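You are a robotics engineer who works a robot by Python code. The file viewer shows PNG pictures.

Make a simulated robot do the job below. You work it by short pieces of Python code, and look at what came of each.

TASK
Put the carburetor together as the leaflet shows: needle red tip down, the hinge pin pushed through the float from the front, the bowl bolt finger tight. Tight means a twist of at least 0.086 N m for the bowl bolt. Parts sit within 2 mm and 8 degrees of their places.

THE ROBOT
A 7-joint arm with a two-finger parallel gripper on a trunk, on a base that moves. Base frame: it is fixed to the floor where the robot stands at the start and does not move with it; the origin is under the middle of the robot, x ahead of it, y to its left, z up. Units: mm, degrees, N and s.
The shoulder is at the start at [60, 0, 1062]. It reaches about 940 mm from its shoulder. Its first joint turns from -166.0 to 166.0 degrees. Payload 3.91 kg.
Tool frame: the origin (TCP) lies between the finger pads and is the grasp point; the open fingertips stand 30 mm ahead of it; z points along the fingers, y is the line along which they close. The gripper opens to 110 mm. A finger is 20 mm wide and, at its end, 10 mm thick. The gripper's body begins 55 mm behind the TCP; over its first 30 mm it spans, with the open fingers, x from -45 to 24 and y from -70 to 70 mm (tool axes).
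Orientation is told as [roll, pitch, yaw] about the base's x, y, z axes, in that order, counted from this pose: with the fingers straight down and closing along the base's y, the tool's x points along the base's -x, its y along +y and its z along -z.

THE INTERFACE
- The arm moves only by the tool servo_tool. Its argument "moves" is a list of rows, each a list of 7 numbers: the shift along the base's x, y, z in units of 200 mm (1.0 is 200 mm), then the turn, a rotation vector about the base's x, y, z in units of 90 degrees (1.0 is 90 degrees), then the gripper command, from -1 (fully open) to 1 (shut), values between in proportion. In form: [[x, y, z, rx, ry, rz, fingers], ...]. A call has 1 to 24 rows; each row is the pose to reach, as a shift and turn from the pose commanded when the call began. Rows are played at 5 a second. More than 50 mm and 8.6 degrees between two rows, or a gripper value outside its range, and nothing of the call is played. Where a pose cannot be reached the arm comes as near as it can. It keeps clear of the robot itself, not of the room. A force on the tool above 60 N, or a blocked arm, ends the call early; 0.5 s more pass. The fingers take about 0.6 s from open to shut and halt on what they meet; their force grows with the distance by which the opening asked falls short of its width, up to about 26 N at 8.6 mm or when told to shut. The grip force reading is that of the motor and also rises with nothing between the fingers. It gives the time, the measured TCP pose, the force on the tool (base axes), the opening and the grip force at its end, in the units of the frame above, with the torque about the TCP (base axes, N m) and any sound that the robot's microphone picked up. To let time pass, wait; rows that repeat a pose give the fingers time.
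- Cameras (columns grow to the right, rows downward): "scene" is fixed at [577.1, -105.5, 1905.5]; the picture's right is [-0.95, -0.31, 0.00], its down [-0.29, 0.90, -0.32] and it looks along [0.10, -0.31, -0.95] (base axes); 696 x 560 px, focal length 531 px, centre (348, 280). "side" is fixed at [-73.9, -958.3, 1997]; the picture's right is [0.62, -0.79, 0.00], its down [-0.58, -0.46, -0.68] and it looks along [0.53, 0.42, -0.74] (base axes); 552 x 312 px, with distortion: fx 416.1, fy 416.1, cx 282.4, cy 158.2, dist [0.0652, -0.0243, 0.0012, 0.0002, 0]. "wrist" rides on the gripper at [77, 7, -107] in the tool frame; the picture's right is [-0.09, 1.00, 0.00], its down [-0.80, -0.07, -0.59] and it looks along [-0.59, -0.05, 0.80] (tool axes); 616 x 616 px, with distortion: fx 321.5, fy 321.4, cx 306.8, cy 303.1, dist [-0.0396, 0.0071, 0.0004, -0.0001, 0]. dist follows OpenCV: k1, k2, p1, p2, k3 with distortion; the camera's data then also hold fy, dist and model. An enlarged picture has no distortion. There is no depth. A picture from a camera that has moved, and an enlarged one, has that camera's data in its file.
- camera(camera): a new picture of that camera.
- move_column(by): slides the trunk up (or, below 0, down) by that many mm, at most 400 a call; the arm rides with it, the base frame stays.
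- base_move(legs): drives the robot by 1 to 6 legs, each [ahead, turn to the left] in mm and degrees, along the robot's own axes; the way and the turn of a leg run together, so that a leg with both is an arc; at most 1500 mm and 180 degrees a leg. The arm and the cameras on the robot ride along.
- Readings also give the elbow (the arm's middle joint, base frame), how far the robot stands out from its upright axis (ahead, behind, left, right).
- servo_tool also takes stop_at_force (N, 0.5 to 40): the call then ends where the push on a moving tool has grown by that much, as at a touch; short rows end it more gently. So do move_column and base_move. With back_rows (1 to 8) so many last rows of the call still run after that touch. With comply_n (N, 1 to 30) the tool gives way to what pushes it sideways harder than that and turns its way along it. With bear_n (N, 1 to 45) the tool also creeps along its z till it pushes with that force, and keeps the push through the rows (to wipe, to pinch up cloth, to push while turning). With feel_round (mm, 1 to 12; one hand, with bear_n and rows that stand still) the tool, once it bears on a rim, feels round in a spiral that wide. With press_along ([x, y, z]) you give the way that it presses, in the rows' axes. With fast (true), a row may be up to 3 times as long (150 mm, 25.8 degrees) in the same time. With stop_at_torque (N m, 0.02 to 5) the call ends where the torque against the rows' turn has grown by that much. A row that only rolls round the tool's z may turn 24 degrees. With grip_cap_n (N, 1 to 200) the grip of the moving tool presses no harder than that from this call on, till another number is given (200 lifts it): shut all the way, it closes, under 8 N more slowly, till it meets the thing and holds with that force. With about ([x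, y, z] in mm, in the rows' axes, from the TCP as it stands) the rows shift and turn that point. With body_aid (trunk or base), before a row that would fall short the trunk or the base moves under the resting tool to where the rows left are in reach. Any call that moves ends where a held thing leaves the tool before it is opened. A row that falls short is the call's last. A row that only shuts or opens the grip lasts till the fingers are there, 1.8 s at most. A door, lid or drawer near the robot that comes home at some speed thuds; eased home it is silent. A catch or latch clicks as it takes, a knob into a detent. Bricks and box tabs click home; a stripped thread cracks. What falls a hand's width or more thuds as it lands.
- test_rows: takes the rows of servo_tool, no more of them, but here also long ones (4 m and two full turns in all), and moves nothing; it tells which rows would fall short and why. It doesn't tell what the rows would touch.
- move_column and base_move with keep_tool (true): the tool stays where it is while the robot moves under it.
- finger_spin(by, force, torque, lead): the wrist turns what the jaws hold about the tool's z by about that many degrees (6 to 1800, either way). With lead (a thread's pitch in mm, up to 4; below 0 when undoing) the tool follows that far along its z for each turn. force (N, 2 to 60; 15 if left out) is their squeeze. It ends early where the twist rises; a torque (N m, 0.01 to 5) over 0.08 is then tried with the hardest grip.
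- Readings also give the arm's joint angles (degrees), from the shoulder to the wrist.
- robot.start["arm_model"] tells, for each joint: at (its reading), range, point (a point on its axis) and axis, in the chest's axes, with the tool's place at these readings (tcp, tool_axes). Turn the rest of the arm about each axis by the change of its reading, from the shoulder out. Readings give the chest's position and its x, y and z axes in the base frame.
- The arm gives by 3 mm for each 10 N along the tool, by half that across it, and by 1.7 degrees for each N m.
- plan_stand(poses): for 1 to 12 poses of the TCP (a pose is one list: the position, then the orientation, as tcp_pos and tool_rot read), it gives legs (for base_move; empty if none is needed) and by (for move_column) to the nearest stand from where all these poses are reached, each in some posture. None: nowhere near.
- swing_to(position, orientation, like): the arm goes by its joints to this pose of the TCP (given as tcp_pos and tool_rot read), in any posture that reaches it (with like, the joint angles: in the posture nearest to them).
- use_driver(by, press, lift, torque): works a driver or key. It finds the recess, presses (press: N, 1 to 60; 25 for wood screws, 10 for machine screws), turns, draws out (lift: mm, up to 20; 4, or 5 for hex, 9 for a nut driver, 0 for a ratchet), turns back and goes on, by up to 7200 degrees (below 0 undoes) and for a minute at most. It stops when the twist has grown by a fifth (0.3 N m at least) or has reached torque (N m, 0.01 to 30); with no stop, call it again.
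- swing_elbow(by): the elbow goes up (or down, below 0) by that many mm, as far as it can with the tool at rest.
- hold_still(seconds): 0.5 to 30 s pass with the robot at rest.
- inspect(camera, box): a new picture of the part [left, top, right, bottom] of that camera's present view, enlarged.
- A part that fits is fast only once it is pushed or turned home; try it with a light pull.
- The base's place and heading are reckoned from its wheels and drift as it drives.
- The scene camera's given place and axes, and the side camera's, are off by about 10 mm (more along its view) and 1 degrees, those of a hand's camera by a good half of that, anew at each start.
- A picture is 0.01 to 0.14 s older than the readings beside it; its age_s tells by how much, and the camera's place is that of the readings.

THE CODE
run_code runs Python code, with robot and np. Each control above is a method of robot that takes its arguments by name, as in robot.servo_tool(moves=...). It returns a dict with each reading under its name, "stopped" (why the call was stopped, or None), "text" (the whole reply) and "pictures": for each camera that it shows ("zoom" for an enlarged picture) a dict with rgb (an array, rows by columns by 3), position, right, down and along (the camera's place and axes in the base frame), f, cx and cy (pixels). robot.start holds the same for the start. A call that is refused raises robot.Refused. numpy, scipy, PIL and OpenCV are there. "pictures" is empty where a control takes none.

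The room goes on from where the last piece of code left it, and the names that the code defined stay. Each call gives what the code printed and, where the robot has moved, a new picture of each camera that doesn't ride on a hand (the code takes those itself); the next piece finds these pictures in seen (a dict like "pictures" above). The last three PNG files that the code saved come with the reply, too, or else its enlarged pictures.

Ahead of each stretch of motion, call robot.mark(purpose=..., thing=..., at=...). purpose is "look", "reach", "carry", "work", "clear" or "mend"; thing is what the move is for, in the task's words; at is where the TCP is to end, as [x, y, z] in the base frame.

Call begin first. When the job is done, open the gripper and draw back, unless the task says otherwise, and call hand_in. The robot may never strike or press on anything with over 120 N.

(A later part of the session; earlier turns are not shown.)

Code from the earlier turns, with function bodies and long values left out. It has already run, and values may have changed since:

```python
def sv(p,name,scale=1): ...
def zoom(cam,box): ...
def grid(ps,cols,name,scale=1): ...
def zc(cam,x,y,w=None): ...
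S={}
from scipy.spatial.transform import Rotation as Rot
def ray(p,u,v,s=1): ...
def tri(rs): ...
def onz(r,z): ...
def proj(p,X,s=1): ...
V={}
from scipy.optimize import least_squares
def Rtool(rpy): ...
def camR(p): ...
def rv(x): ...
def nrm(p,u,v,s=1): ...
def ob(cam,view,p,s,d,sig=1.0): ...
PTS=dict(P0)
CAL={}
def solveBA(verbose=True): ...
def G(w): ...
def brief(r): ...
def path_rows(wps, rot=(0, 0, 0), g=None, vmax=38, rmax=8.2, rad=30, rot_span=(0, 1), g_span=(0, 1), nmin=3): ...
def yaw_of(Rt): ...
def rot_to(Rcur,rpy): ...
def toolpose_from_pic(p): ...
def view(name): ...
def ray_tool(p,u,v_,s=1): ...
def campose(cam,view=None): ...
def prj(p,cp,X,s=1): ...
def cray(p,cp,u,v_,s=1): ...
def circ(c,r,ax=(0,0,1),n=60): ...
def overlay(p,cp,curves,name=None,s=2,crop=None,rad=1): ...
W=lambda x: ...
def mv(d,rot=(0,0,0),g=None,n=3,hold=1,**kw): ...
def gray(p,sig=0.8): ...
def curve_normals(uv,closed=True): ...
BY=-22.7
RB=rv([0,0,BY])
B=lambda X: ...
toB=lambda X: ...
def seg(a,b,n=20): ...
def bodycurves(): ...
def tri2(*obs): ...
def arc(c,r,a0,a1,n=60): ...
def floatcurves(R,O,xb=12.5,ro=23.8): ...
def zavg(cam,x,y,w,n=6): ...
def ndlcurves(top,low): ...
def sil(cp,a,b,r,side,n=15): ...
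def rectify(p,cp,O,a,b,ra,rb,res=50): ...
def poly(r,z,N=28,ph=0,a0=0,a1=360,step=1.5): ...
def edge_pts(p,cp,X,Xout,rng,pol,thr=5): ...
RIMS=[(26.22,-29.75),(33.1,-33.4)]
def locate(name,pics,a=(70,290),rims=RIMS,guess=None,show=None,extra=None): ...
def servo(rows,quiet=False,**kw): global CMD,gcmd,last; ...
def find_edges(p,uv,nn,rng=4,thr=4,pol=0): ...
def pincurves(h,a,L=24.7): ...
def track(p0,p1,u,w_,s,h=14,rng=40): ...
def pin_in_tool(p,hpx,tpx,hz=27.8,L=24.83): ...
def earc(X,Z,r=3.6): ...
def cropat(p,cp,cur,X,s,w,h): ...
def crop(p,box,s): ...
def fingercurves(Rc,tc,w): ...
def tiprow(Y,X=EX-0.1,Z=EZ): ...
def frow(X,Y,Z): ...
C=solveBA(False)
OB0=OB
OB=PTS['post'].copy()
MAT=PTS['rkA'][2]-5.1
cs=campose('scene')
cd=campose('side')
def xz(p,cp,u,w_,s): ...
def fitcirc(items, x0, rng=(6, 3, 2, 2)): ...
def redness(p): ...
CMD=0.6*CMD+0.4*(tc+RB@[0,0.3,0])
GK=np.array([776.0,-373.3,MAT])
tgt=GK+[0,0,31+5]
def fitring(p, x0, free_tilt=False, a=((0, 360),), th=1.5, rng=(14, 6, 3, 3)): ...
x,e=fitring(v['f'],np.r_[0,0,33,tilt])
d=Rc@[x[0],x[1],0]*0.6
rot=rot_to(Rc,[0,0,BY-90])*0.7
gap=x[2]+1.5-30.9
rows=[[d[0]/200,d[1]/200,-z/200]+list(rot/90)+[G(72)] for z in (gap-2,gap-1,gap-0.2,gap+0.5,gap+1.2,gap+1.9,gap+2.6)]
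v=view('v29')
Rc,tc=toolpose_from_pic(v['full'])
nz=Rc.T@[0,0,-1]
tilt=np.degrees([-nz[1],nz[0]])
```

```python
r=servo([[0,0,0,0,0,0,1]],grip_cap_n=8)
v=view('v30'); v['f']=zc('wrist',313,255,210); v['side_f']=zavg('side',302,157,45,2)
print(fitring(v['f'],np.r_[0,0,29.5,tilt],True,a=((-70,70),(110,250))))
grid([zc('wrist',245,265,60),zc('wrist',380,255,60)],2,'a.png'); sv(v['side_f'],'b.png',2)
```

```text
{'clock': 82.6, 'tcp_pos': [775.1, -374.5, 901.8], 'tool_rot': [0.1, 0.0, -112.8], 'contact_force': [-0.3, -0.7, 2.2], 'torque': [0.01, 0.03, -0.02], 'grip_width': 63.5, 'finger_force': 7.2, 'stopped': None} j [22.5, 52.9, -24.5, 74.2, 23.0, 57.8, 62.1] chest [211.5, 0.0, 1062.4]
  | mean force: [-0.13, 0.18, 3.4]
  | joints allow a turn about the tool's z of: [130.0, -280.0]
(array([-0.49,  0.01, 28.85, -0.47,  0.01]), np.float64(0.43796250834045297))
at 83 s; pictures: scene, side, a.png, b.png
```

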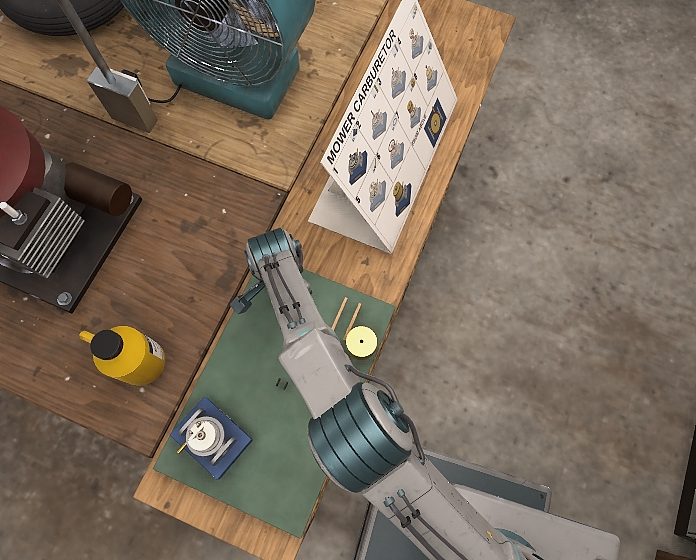

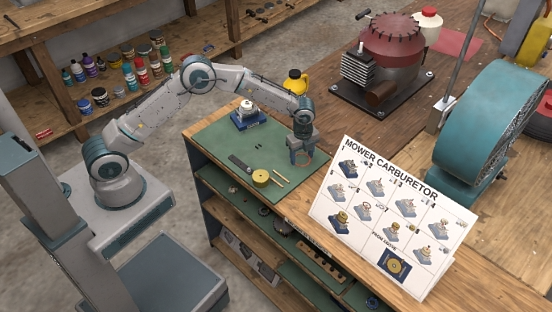

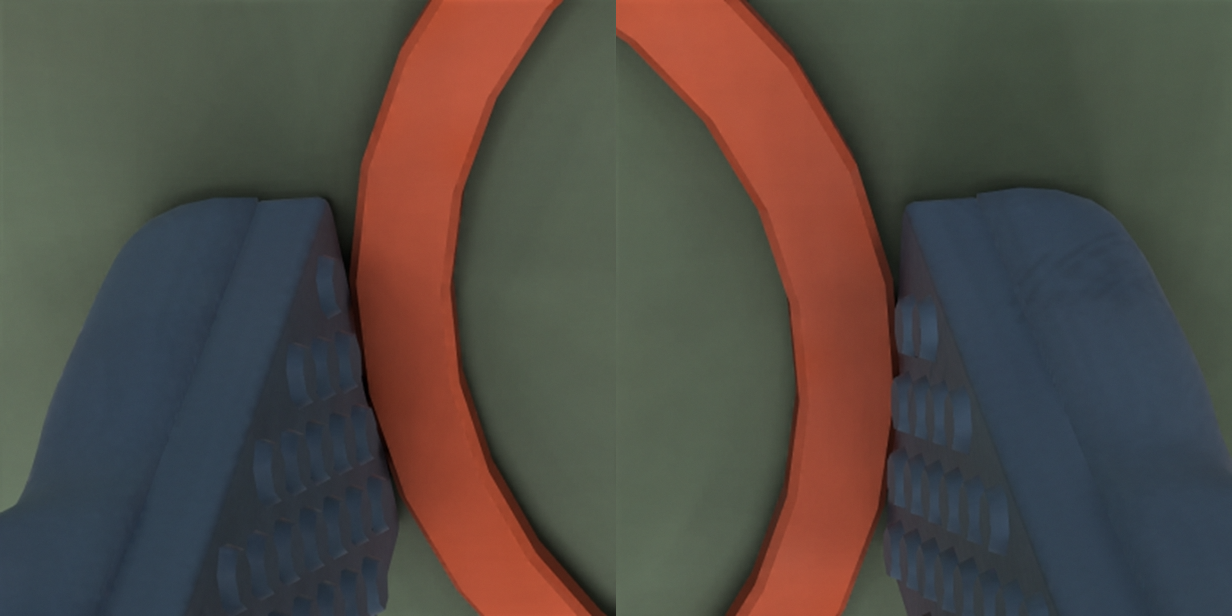

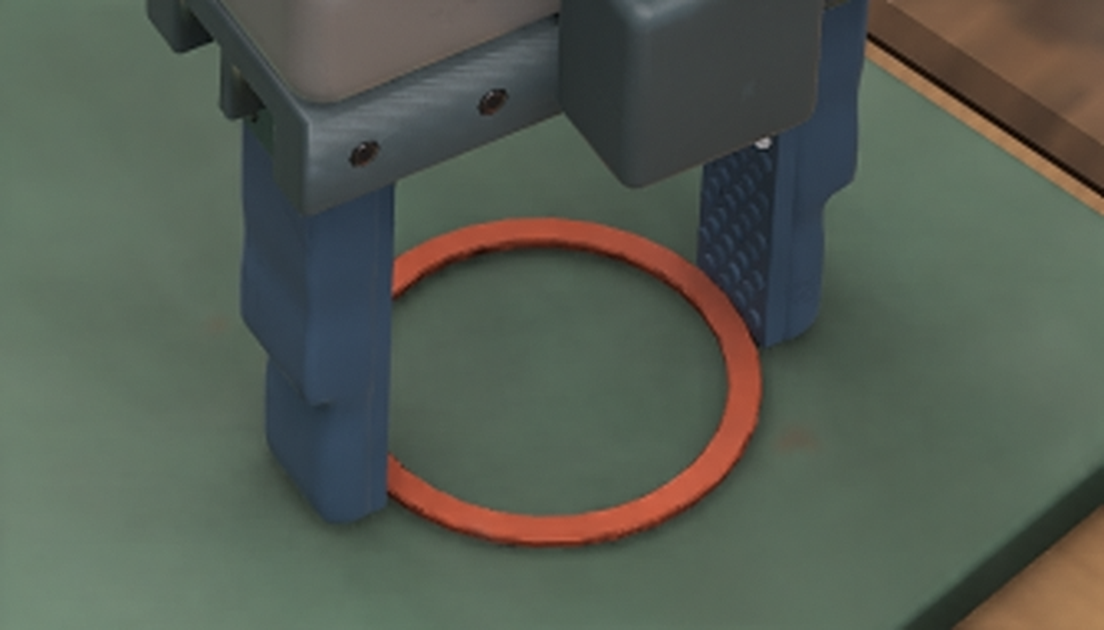

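```python
print(CMD)
CMD=0.5*CMD+0.5*np.array([775.9,-373.3,901.0])
gT=np.array([-0.45,0,28.9])
tgt=B([0.6,0,-1])-Rc@gT
robot.mark(purpose='carry',thing='gasket',at=list(B([0,0,-31.9])-Rc@gT))
rows=path_rows([[0,0,40],[12,90,tgt[2]+22-CMD[2]],tgt+[0,0,26]-CMD,tgt-CMD],rad=22,vmax=30);print(len(rows))
r=servo(rows+[rows[-1]])
v=view('v31'); v['f']=zc('wrist',313,235,220); v['side_f']=zavg('side',249,106,50,2)
x,e=fitring(v['f'],np.r_[gT,0,0],True,a=((-70,70),(110,250)));print(x,e)
sv(v['f'],'a.png',2); sv(v['side_f'],'b.png',2)
```

```text
[ 775.47 -374.75  900.29]
18
{'clock': 86.6, 'tcp_pos': [816.9, -77.7, 993.6], 'tool_rot': [0.1, 0.0, -112.8], 'contact_force': [0.3, 0.9, -0.6], 'torque': [0.0, 0.0, 0.03], 'grip_width': 63.5, 'finger_force': 7.8, 'stopped': None} j [-10.1, 35.3, -26.1, 90.5, 17.3, 58.2, 91.6] chest [211.7, 0.0, 1062.4]
  | joints allow a turn about the tool's z of: [110.0, -320.0]
[-0.51  0.02 28.91 -0.53 -0.17] 0.4999845280591414
at 87 s; pictures: scene, side, a.png, b.png
```

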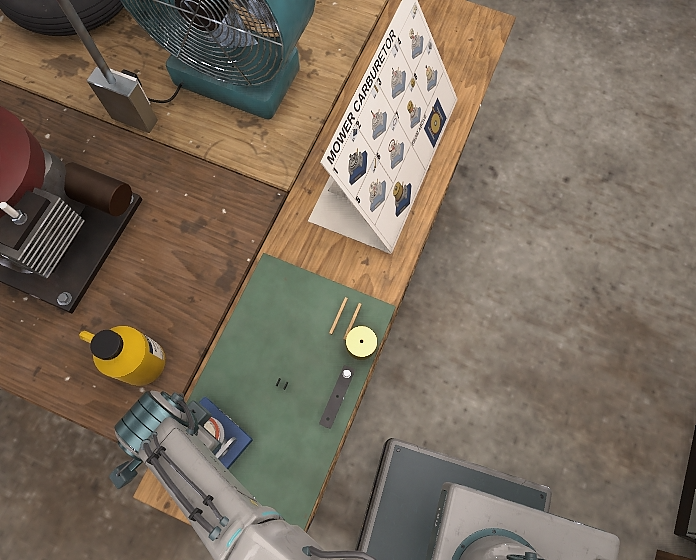

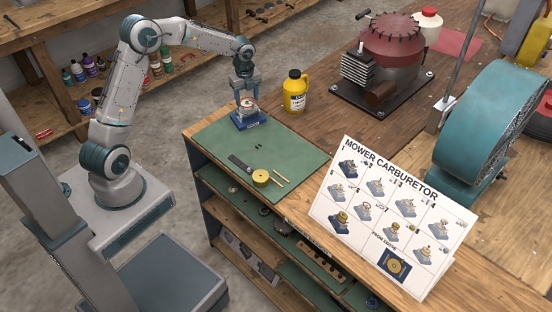

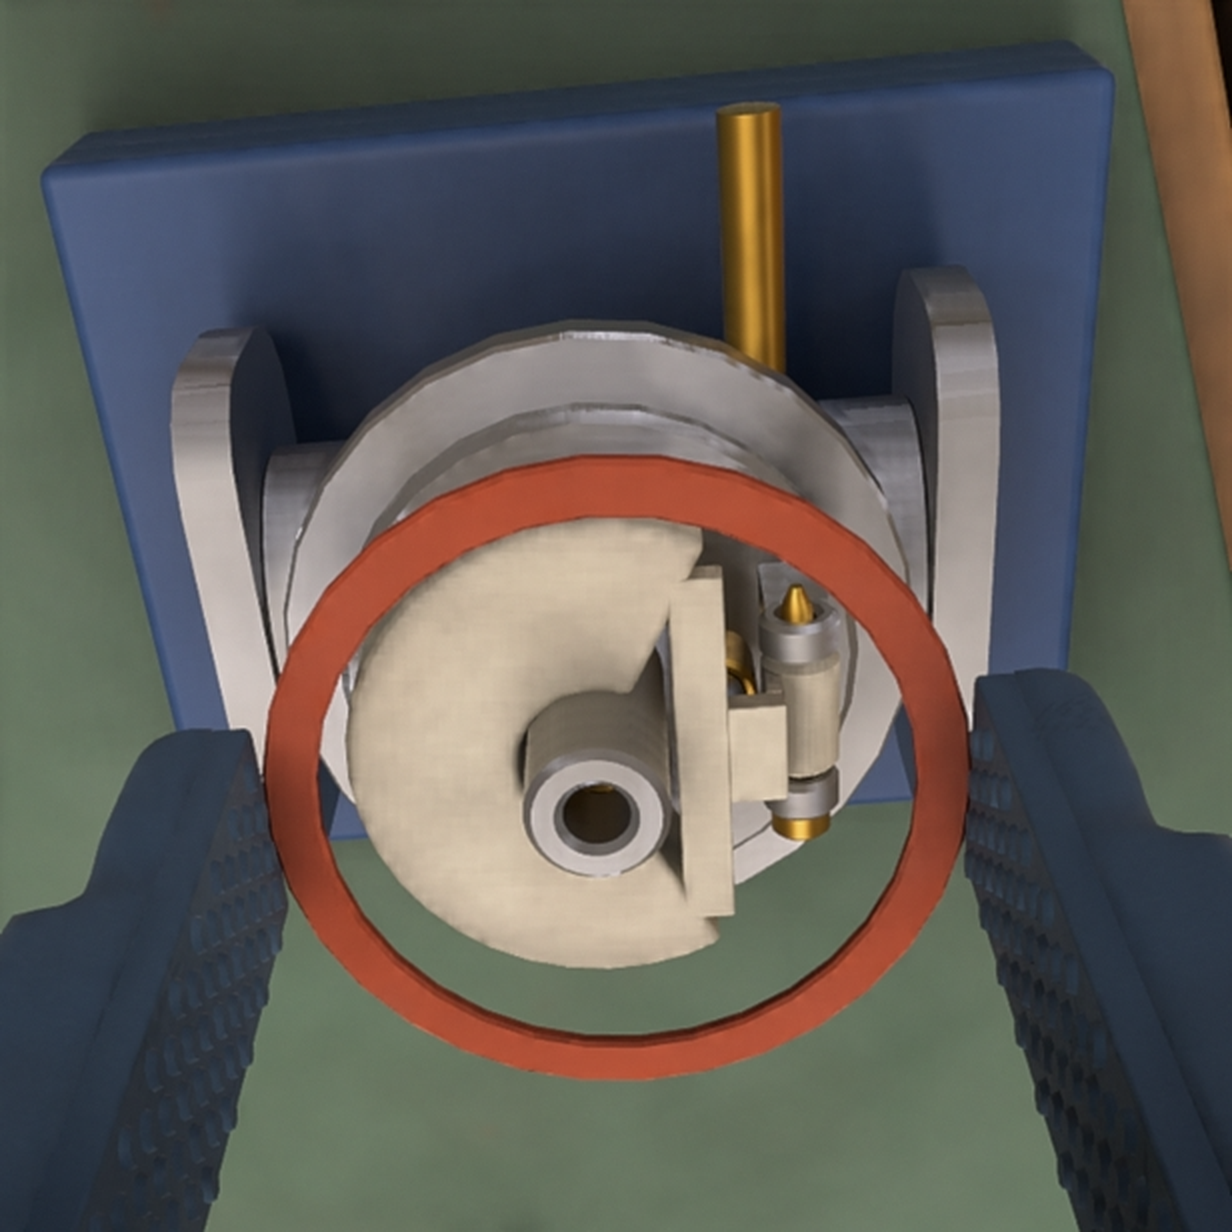

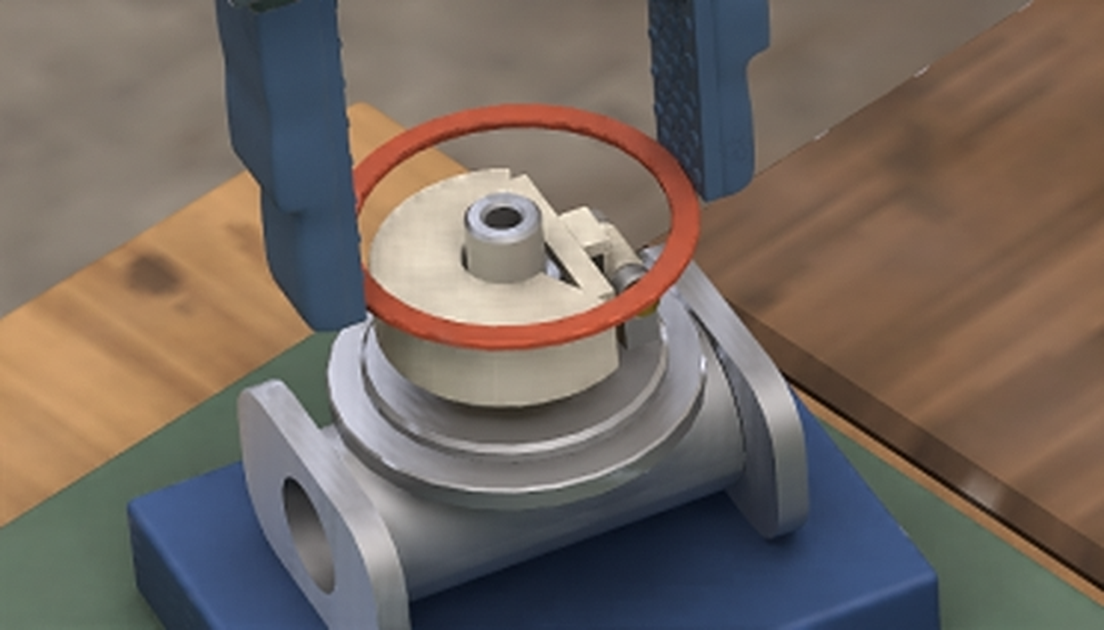

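```python
gT=x[:3].copy()
ob('wrist','v31',v['f'],2,{'post':(597,817.5)},0.7)
ob('wrist','v31',v['f'],2,{'baseBL':(46,180)},2.5)
ob('side','v31',v['side_f'],2,{'F-+':(706,202),'F--':(367,320)},1)
C=solveBA(False);OB0=OB;OB=PTS['post'].copy();CMD=CMD-OB0+OB;cd=campose('side')
Rc,tc=C['v31'];print('err',tc-CMD,'ring',toB(W(gT)))
def ring_side(p,z):
    q=redness(p);x,e=fitcirc([(q,cd,i,OB[2]+z-0.75,a,pol) for i,pol in((0,-1),(1,1)) for a in((-170,-60),(0,110))],[OB[0],OB[1],32.6,27.35],(8,4,3,3));return toB(np.r_[x[:2],OB[2]+z]),x[2:]
print(ring_side(v['side_f'],toB(W(gT))[2]))
CMD=0.45*CMD+0.55*tc
def grow(X,Y,Z): return list((B([X,Y,Z])-Rc@gT-CMD)/200)+[0,0,0,1]
rows=[grow(0.9,-0.2,-5),grow(0.9,-0.2,-10),grow(0.9,-0.2,-15),grow(0.8,-0.2,-20),grow(0.3,0,-24),grow(0,0,-26.3)]
r=servo(rows,stop_at_force=2.5)
v=view('v32'); v['f']=zc('wrist',313,260,220); v['side_f']=zavg('side',249,106,50,2)
x,e=fitring(v['f'],np.r_[gT,0,0],True,a=((-70,70),));print(x,e)
sv(v['f'],'a.png',2); sv(v['side_f'],'b.png',2)
```

```text
err [ 0.8  -0.79 -1.43] ring [ 1.76 -0.49 -2.44]
(array([ 2.19,  0.57, -2.44]), array([33.03, 27.06]))
{'clock': 88.2, 'tcp_pos': [816.5, -76.3, 969.2], 'tool_rot': [0.1, 0.0, -112.8], 'contact_force': [-0.7, -0.1, -0.4], 'torque': [-0.02, -0.02, -0.03], 'grip_width': 63.5, 'finger_force': 7.7, 'stopped': None} j [-9.8, 36.9, -25.4, 92.1, 18.2, 55.2, 91.0] chest [211.7, 0.0, 1062.4]
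  | joints allow a turn about the tool's z of: [110.0, -320.0]
[-0.9  -0.09 33.06 -0.18  5.47] 0.4876769165221443
at 88 s; pictures: scene, side, a.png, b.png
```

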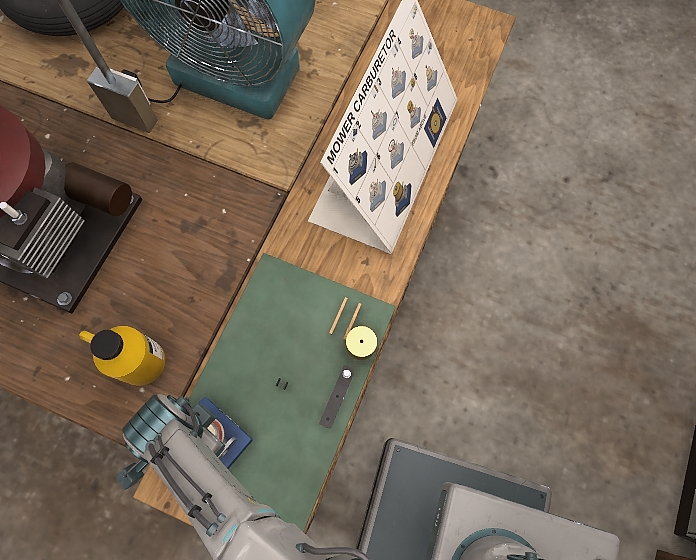

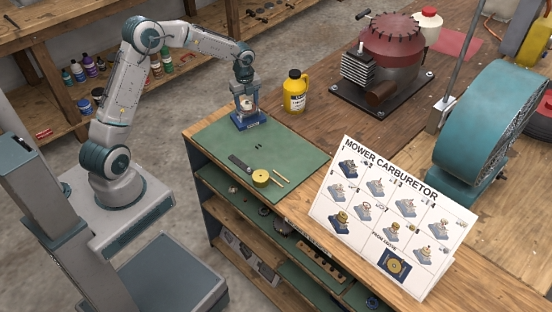

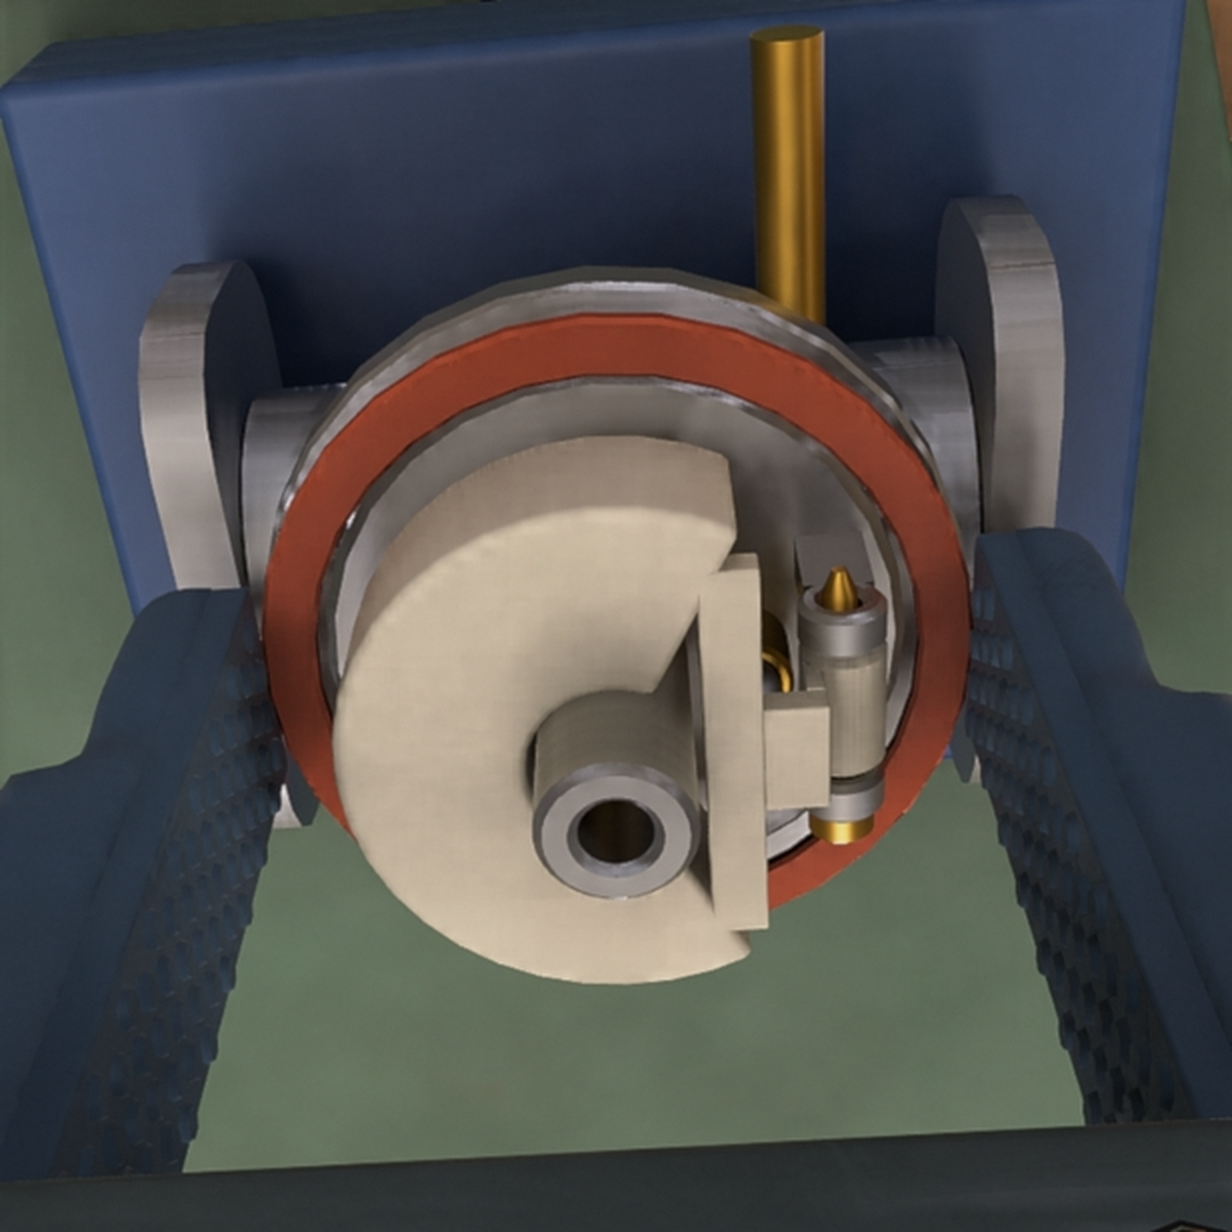

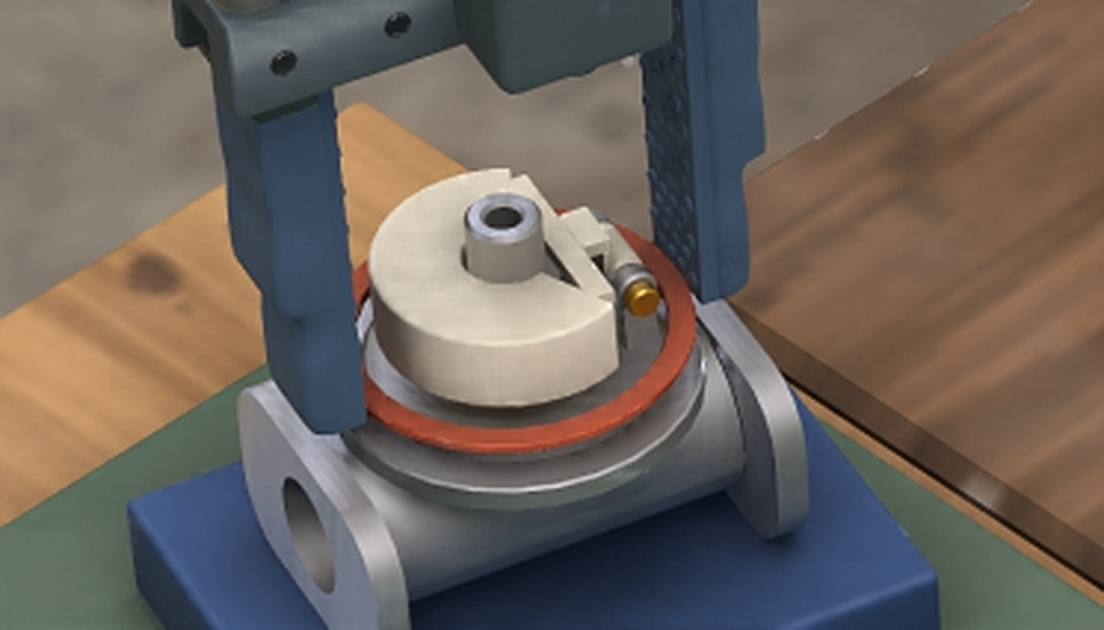

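```python
gT=np.array([-0.17,0.04,28.3])
ob('wrist','v32',v['f'],2,{'post':(616,838)},0.7)
ob('wrist','v32',v['f'],2,{'baseBL':(3,99)},3)
ob('side','v32',v['side_f'],2,{'F-+':(703.5,304.5),'F--':(367,423)},1)
C=solveBA(False);OB0=OB;OB=PTS['post'].copy();CMD=CMD-OB0+OB;cd=campose('side')
Rc,tc=C['v32'];print('err',(tc-CMD)@RB,'ring',toB(W(gT)))
print(fitring(v['f'],np.r_[gT,-0.5,0],False,a=((-75,120),)))
cur=[np.r_[circ(W(gT),32.4,n=120),circ(W(gT),27.5,n=120)],B(np.concatenate([poly(*q,step=3) for q in RIMS]))]
overlay(v['side_f'],cd,cur,'b.png',6,crop=(950,500,2250,1600))
```

```text
err [0.28 0.59 0.21] ring [  0.29   0.95 -25.49]
(array([-0.42,  0.01, 28.91, -0.5 , -0.  ]), np.float64(0.6461952245856868))
at 88 s; pictures: b.png
```

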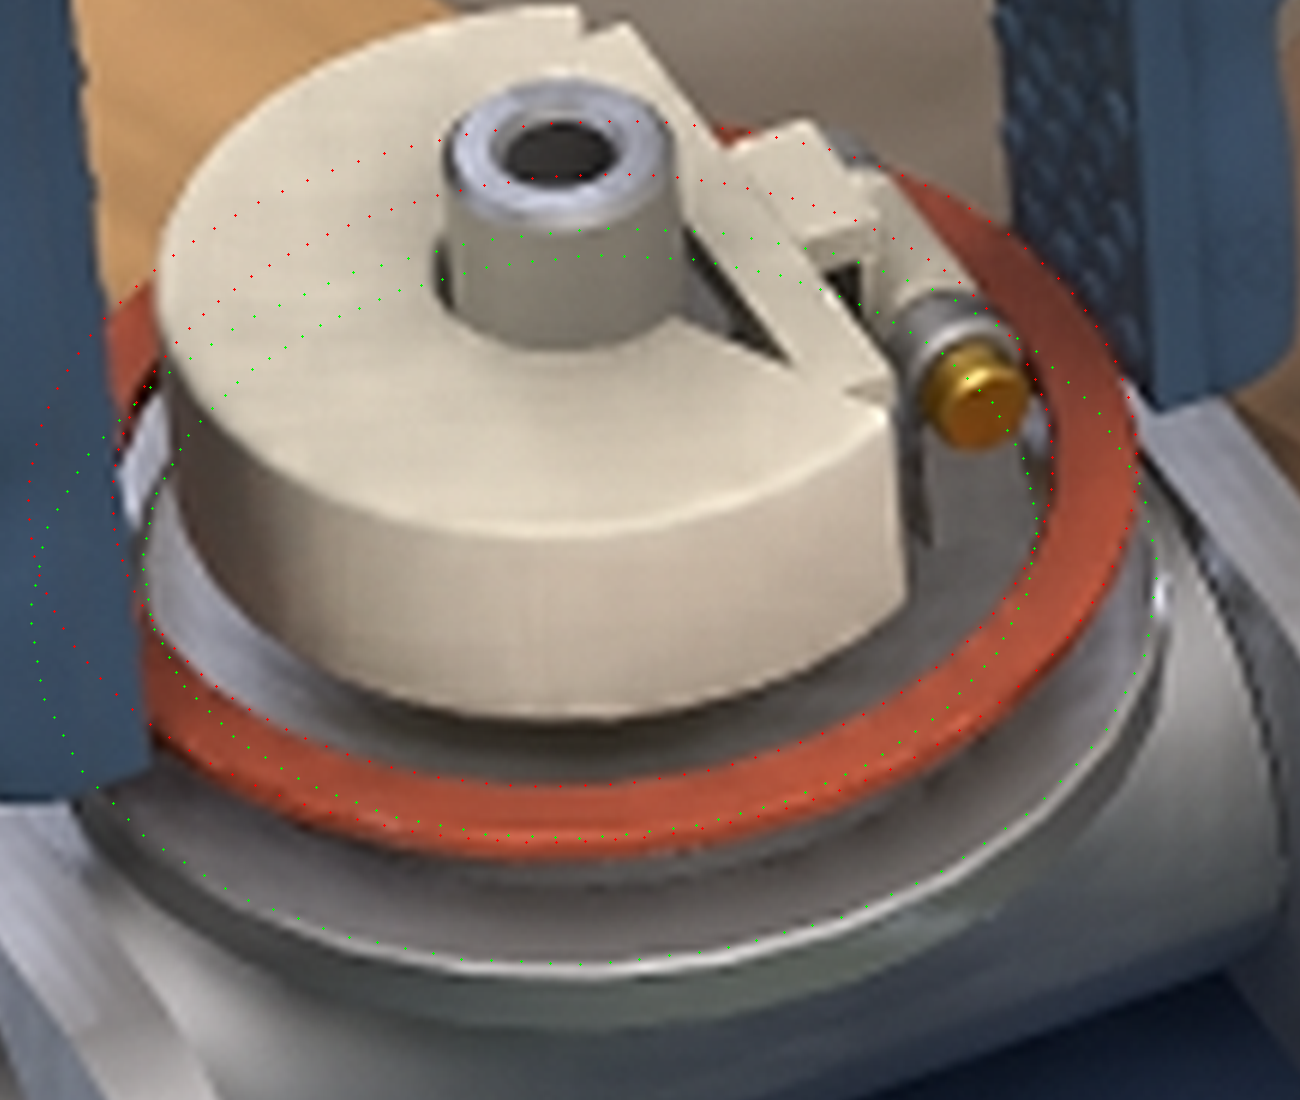

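```python
def quickpose(name,ref,wpts,spts,s=2):
    # hand pose from tracked points: body points in the wrist view, tool points in the side view
    v=V[name];Rt,t0=toolpose_from_pic(v['full']);Rt=Rot.from_matrix([Rt,CAL[ref][0]]).mean().as_matrix()
    wo=[(X,np.array(track(V[ref]['f'],v['f'],*q,s,h=h,rng=45))) for X,q,h in wpts]
    so=[]
    for Xt,h in spts:
        q=prj(V[ref]['side_f'],cd,CAL[ref][1]+CAL[ref][0]@Xt,s)[0]; so.append((np.array(Xt,float),np.array(track(V[ref]['side_f'],v['side_f'],*q,s,h=h,rng=25))))
    def f(t):
        cp=(Rt@CAL['HE'][0],t+Rt@CAL['HE'][1])
        return np.concatenate([prj(v['f'],cp,X,s)[0]-q for X,q in wo]+[prj(v['side_f'],cd,t+Rt@X,s)[0]-q for X,q in so])
    r_=least_squares(f,t0);print('res',r_.fun.round(1));return Rt,r_.x
CMD=0.55*CMD+0.45*tc
r=servo([grow(0,0,-26.8)]*2)
v=view('v33'); v['f']=zc('wrist',313,260,220); v['side_f']=zavg('side',249,106,50,2)
WP=[(OB,(616,838),30)];SP=[([-9.6,34,29],10),([-9.6,-36,30],10)]
Rc,tc=quickpose('v33','v32',WP,SP);print('err',(tc-CMD)@RB,'ring',toB(W(gT)))
sv(v['side_f'],'b.png',1.5)
```

```text
{'clock': 88.7, 'tcp_pos': [813.7, -78.1, 969.2], 'tool_rot': [0.1, 0.0, -112.8], 'contact_force': [0.1, -0.1, 0.1], 'torque': [0.01, -0.02, -0.01], 'grip_width': 63.5, 'finger_force': 7.8, 'stopped': None} j [-9.8, 36.7, -25.4, 92.7, 18.3, 54.8, 90.9] chest [211.6, 0.0, 1062.4]
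  | joints allow a turn about the tool's z of: [110.0, -320.0]
Traceback (most recent call last):
  File "code68", line 17, in <module>
    Rc,tc=quickpose('v33','v32',WP,SP);print('err',(tc-CMD)@RB,'ring',toB(W(gT)))
          ~~~~~~~~~^^^^^^^^^^^^^^^^^^^
  File "code68", line 8, in quickpose
    q=prj(V[ref]['side_f'],cd,CAL[ref][1]+CAL[ref][0]@Xt,s)[0]; so.append((np.array(Xt,float),np.array(track(V[ref]['side_f'],v['side_f'],*q,s,h=h,rng=25))))
                                                                                                       ~~~~~^^^^^^^^^^^^^^^^^^^^^^^^^^^^^^^^^^^^^^^^^^^^^^
  File "code49", line 10, in track
    dx=x0+i+h-x+sub(*m[j,i-1:i+2]);dy=y0+j+h-y+sub(*m[j-1:j+2,i])
                ~~~^^^^^^^^^^^^^^^
TypeError: track.<locals>.<lambda>() missing 3 required positional arguments: 'a', 'b', and 'c'
at 89 s; pictures: scene, side, 280_zoom.png, 281_zoom.png, 282_zoom.png
```

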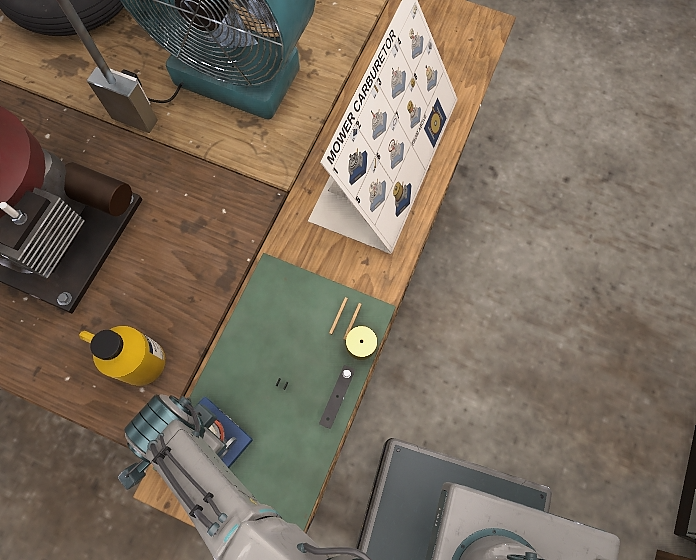

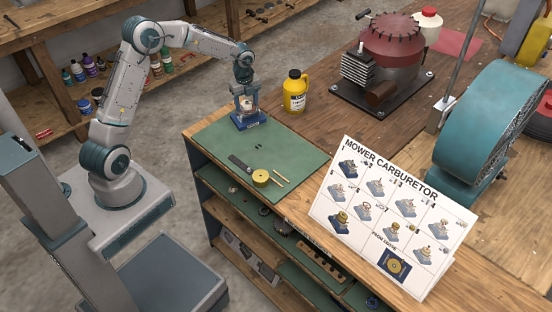

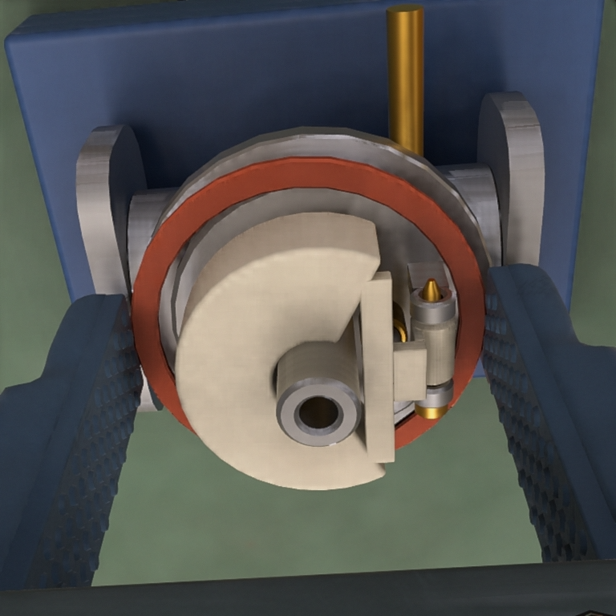

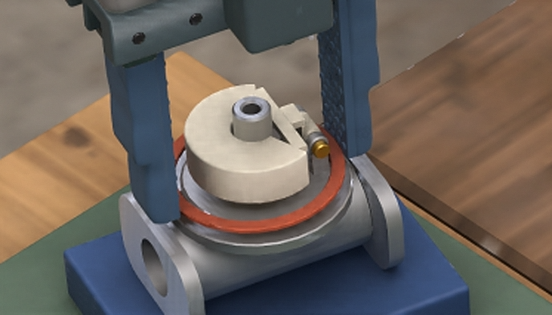

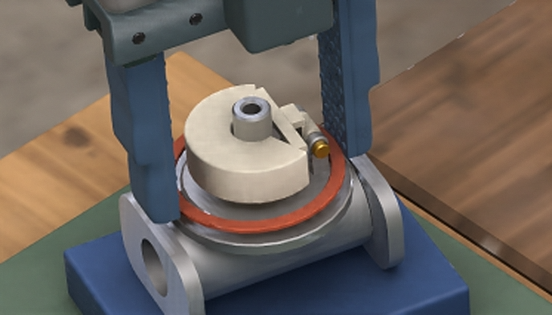

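```python
def toolpt(ref,u,w_,xt,s=2):
    Rr,tr=CAL[ref];o,d=cray(V[ref]['side_f'],cd,u,w_,s);o=Rr.T@(o-tr);d=Rr.T@d;return o+d*(xt-o[0])/d[0]
SP=[(toolpt('v32',284,62,-19),10),(toolpt('v32',398,24,-19),9)]
Rc,tc=quickpose('v33','v32',WP,SP);print('err',(tc-CMD)@RB,'ring',toB(W(gT)))
```

```text
res [ 0.   0.   0.1 -0.   0.   0. ]
err [-1.54 -0.38  0.12] ring [ -1.53  -0.38 -26.68]
at 89 s; pictures: none, as the robot has not moved
```

```python
CMD=0.65*CMD+0.35*tc
row=grow(0,0,-27.2);print(np.array(row[:3])*200@RB)
r=servo([row]*2,quiet=True)
v=view('v34'); v['f']=zc('wrist',313,260,220); v['side_f']=zavg('side',249,106,50,2)
Rc,tc=quickpose('v34','v32',WP,SP);print('err',(tc-CMD)@RB,'ring',toB(W(gT)),r['contact_force'])
sv(v['f'],'a.png',1)
```

```text
[ 0.53  0.13 -0.44]
res [-0.  -0.   0.2 -0.2 -0.3  0.3]
err [ 0.09 -0.42  0.46] ring [  0.09  -0.43 -26.74] [0.2, -0.7, 0.2]
at 89 s; pictures: scene, side, a.png
```

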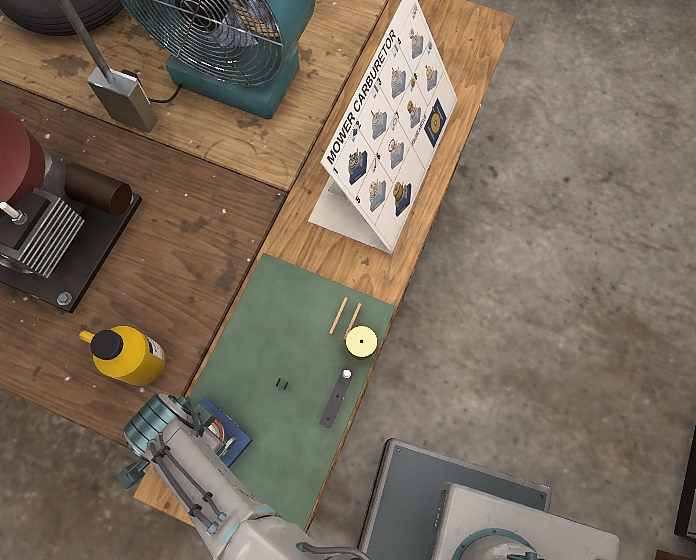

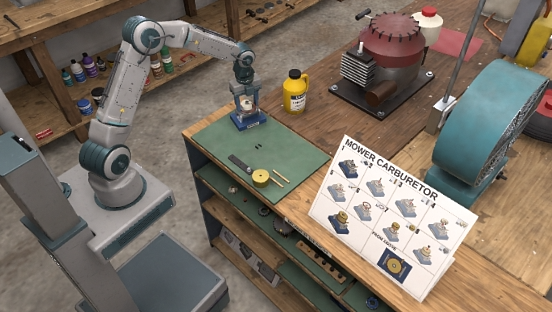

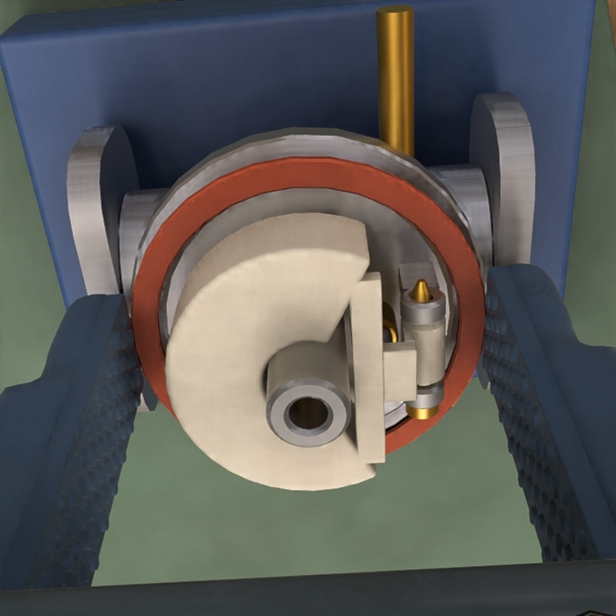

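```python
r=servo([[0,0,0,0,0,0,1]]*5,bear_n=3)
v=view('v35'); v['f']=zc('wrist',313,260,220); v['side_f']=zavg('side',249,106,50,2)
Rc,tc=quickpose('v35','v32',WP,SP);print('ring',toB(W(gT)))
sv(v['f'],'a.png',1.6);sv(v['side_f'],'b.png',2)
```

```text
{'clock': 90.3, 'tcp_pos': [814.3, -77.9, 963.8], 'tool_rot': [0.1, 0.0, -112.8], 'contact_force': [0.6, 0.5, 4.1], 'torque': [0.05, 0.11, -0.02], 'grip_width': 63.5, 'finger_force': 7.4, 'stopped': None} j [-9.6, 37.3, -25.2, 92.5, 18.5, 54.3, 90.7] chest [211.5, 0.1, 1062.5]
  | mean force: [0.19, -0.13, 0.14]
  | joints allow a turn about the tool's z of: [110.0, -320.0]
res [-0.  -0.  -0.1 -0.   0.   0. ]
ring [  0.02  -0.19 -31.64]
at 90 s; pictures: scene, side, a.png, b.png
```

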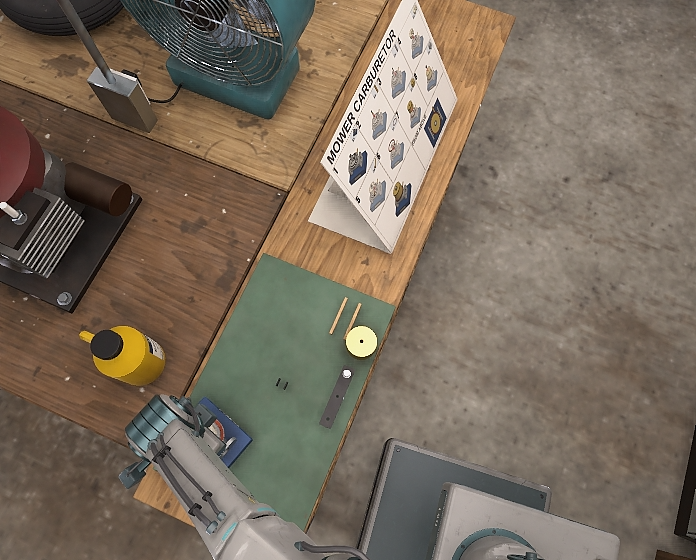

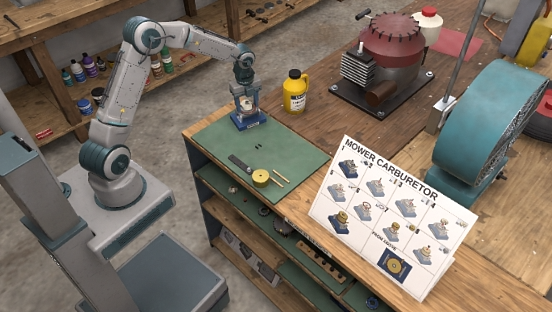

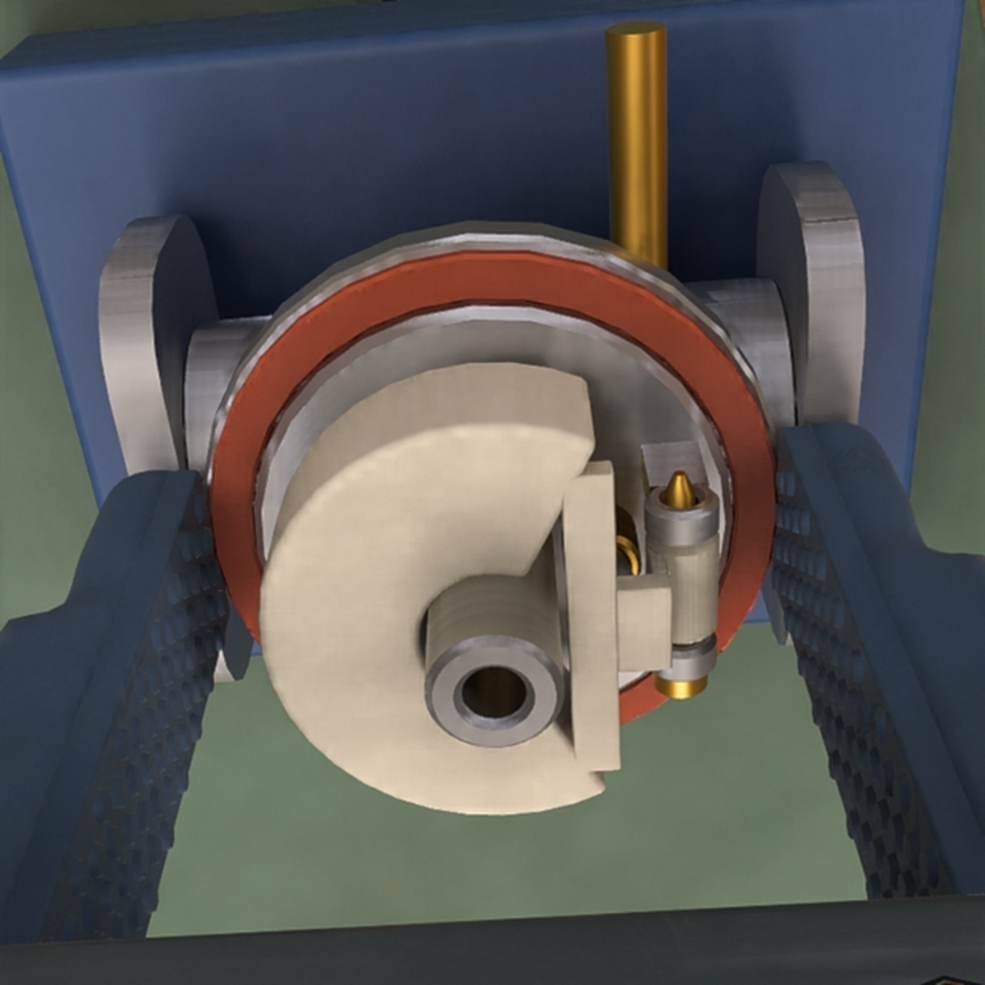

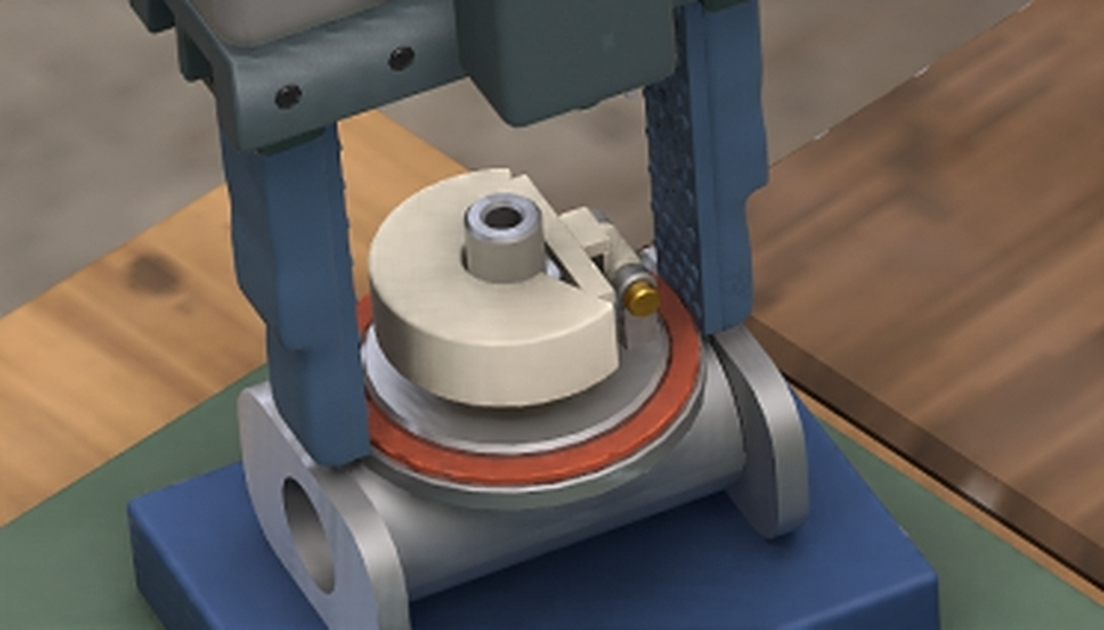

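```python
CMD=np.r_[0.6*CMD[:2]+0.4*tc[:2],tc[2]-1.3]
robot.mark(purpose='clear',thing='gasket',at=list(CMD+[0,0,50]))
r=servo([[0,0,0,0,0,0,G(77)]],quiet=True)
tgt=PTS['bowl']+[0,0,12]
robot.mark(purpose='reach',thing='bowl',at=list(tgt))
rows=path_rows([[0,0,58],[-60,-70,58],tgt+[0,0,52]-CMD,tgt-CMD],rad=20,vmax=34);print(len(rows))
r=servo(rows+[rows[-1]])
v=view('v36'); v['f']=zc('wrist',313,260,220); v['b']=zc('wrist',313,180,330); v['side_f']=zavg('side',261,174,50,2)
S['sc_body5']=zavg('scene',203,436,54,2)
sv(v['b'],'a.png',1.6); sv(S['sc_body5'],'b.png',1.3); sv(v['side_f'],'c.png',2)
```

```text
17
{'clock': 95.2, 'tcp_pos': [601.9, -321.9, 916.8], 'tool_rot': [0.1, 0.0, -112.8], 'contact_force': [-0.5, -0.6, 0.4], 'torque': [0.01, 0.01, -0.01], 'grip_width': 77.4, 'finger_force': 0.1, 'stopped': None} j [21.8, 31.8, -27.7, 113.2, 22.3, 40.2, 49.3] chest [211.6, -0.1, 1062.4]
  | joints allow a turn about the tool's z of: [160.0, -290.0]
at 95 s; pictures: scene, side, a.png, b.png, c.png
```

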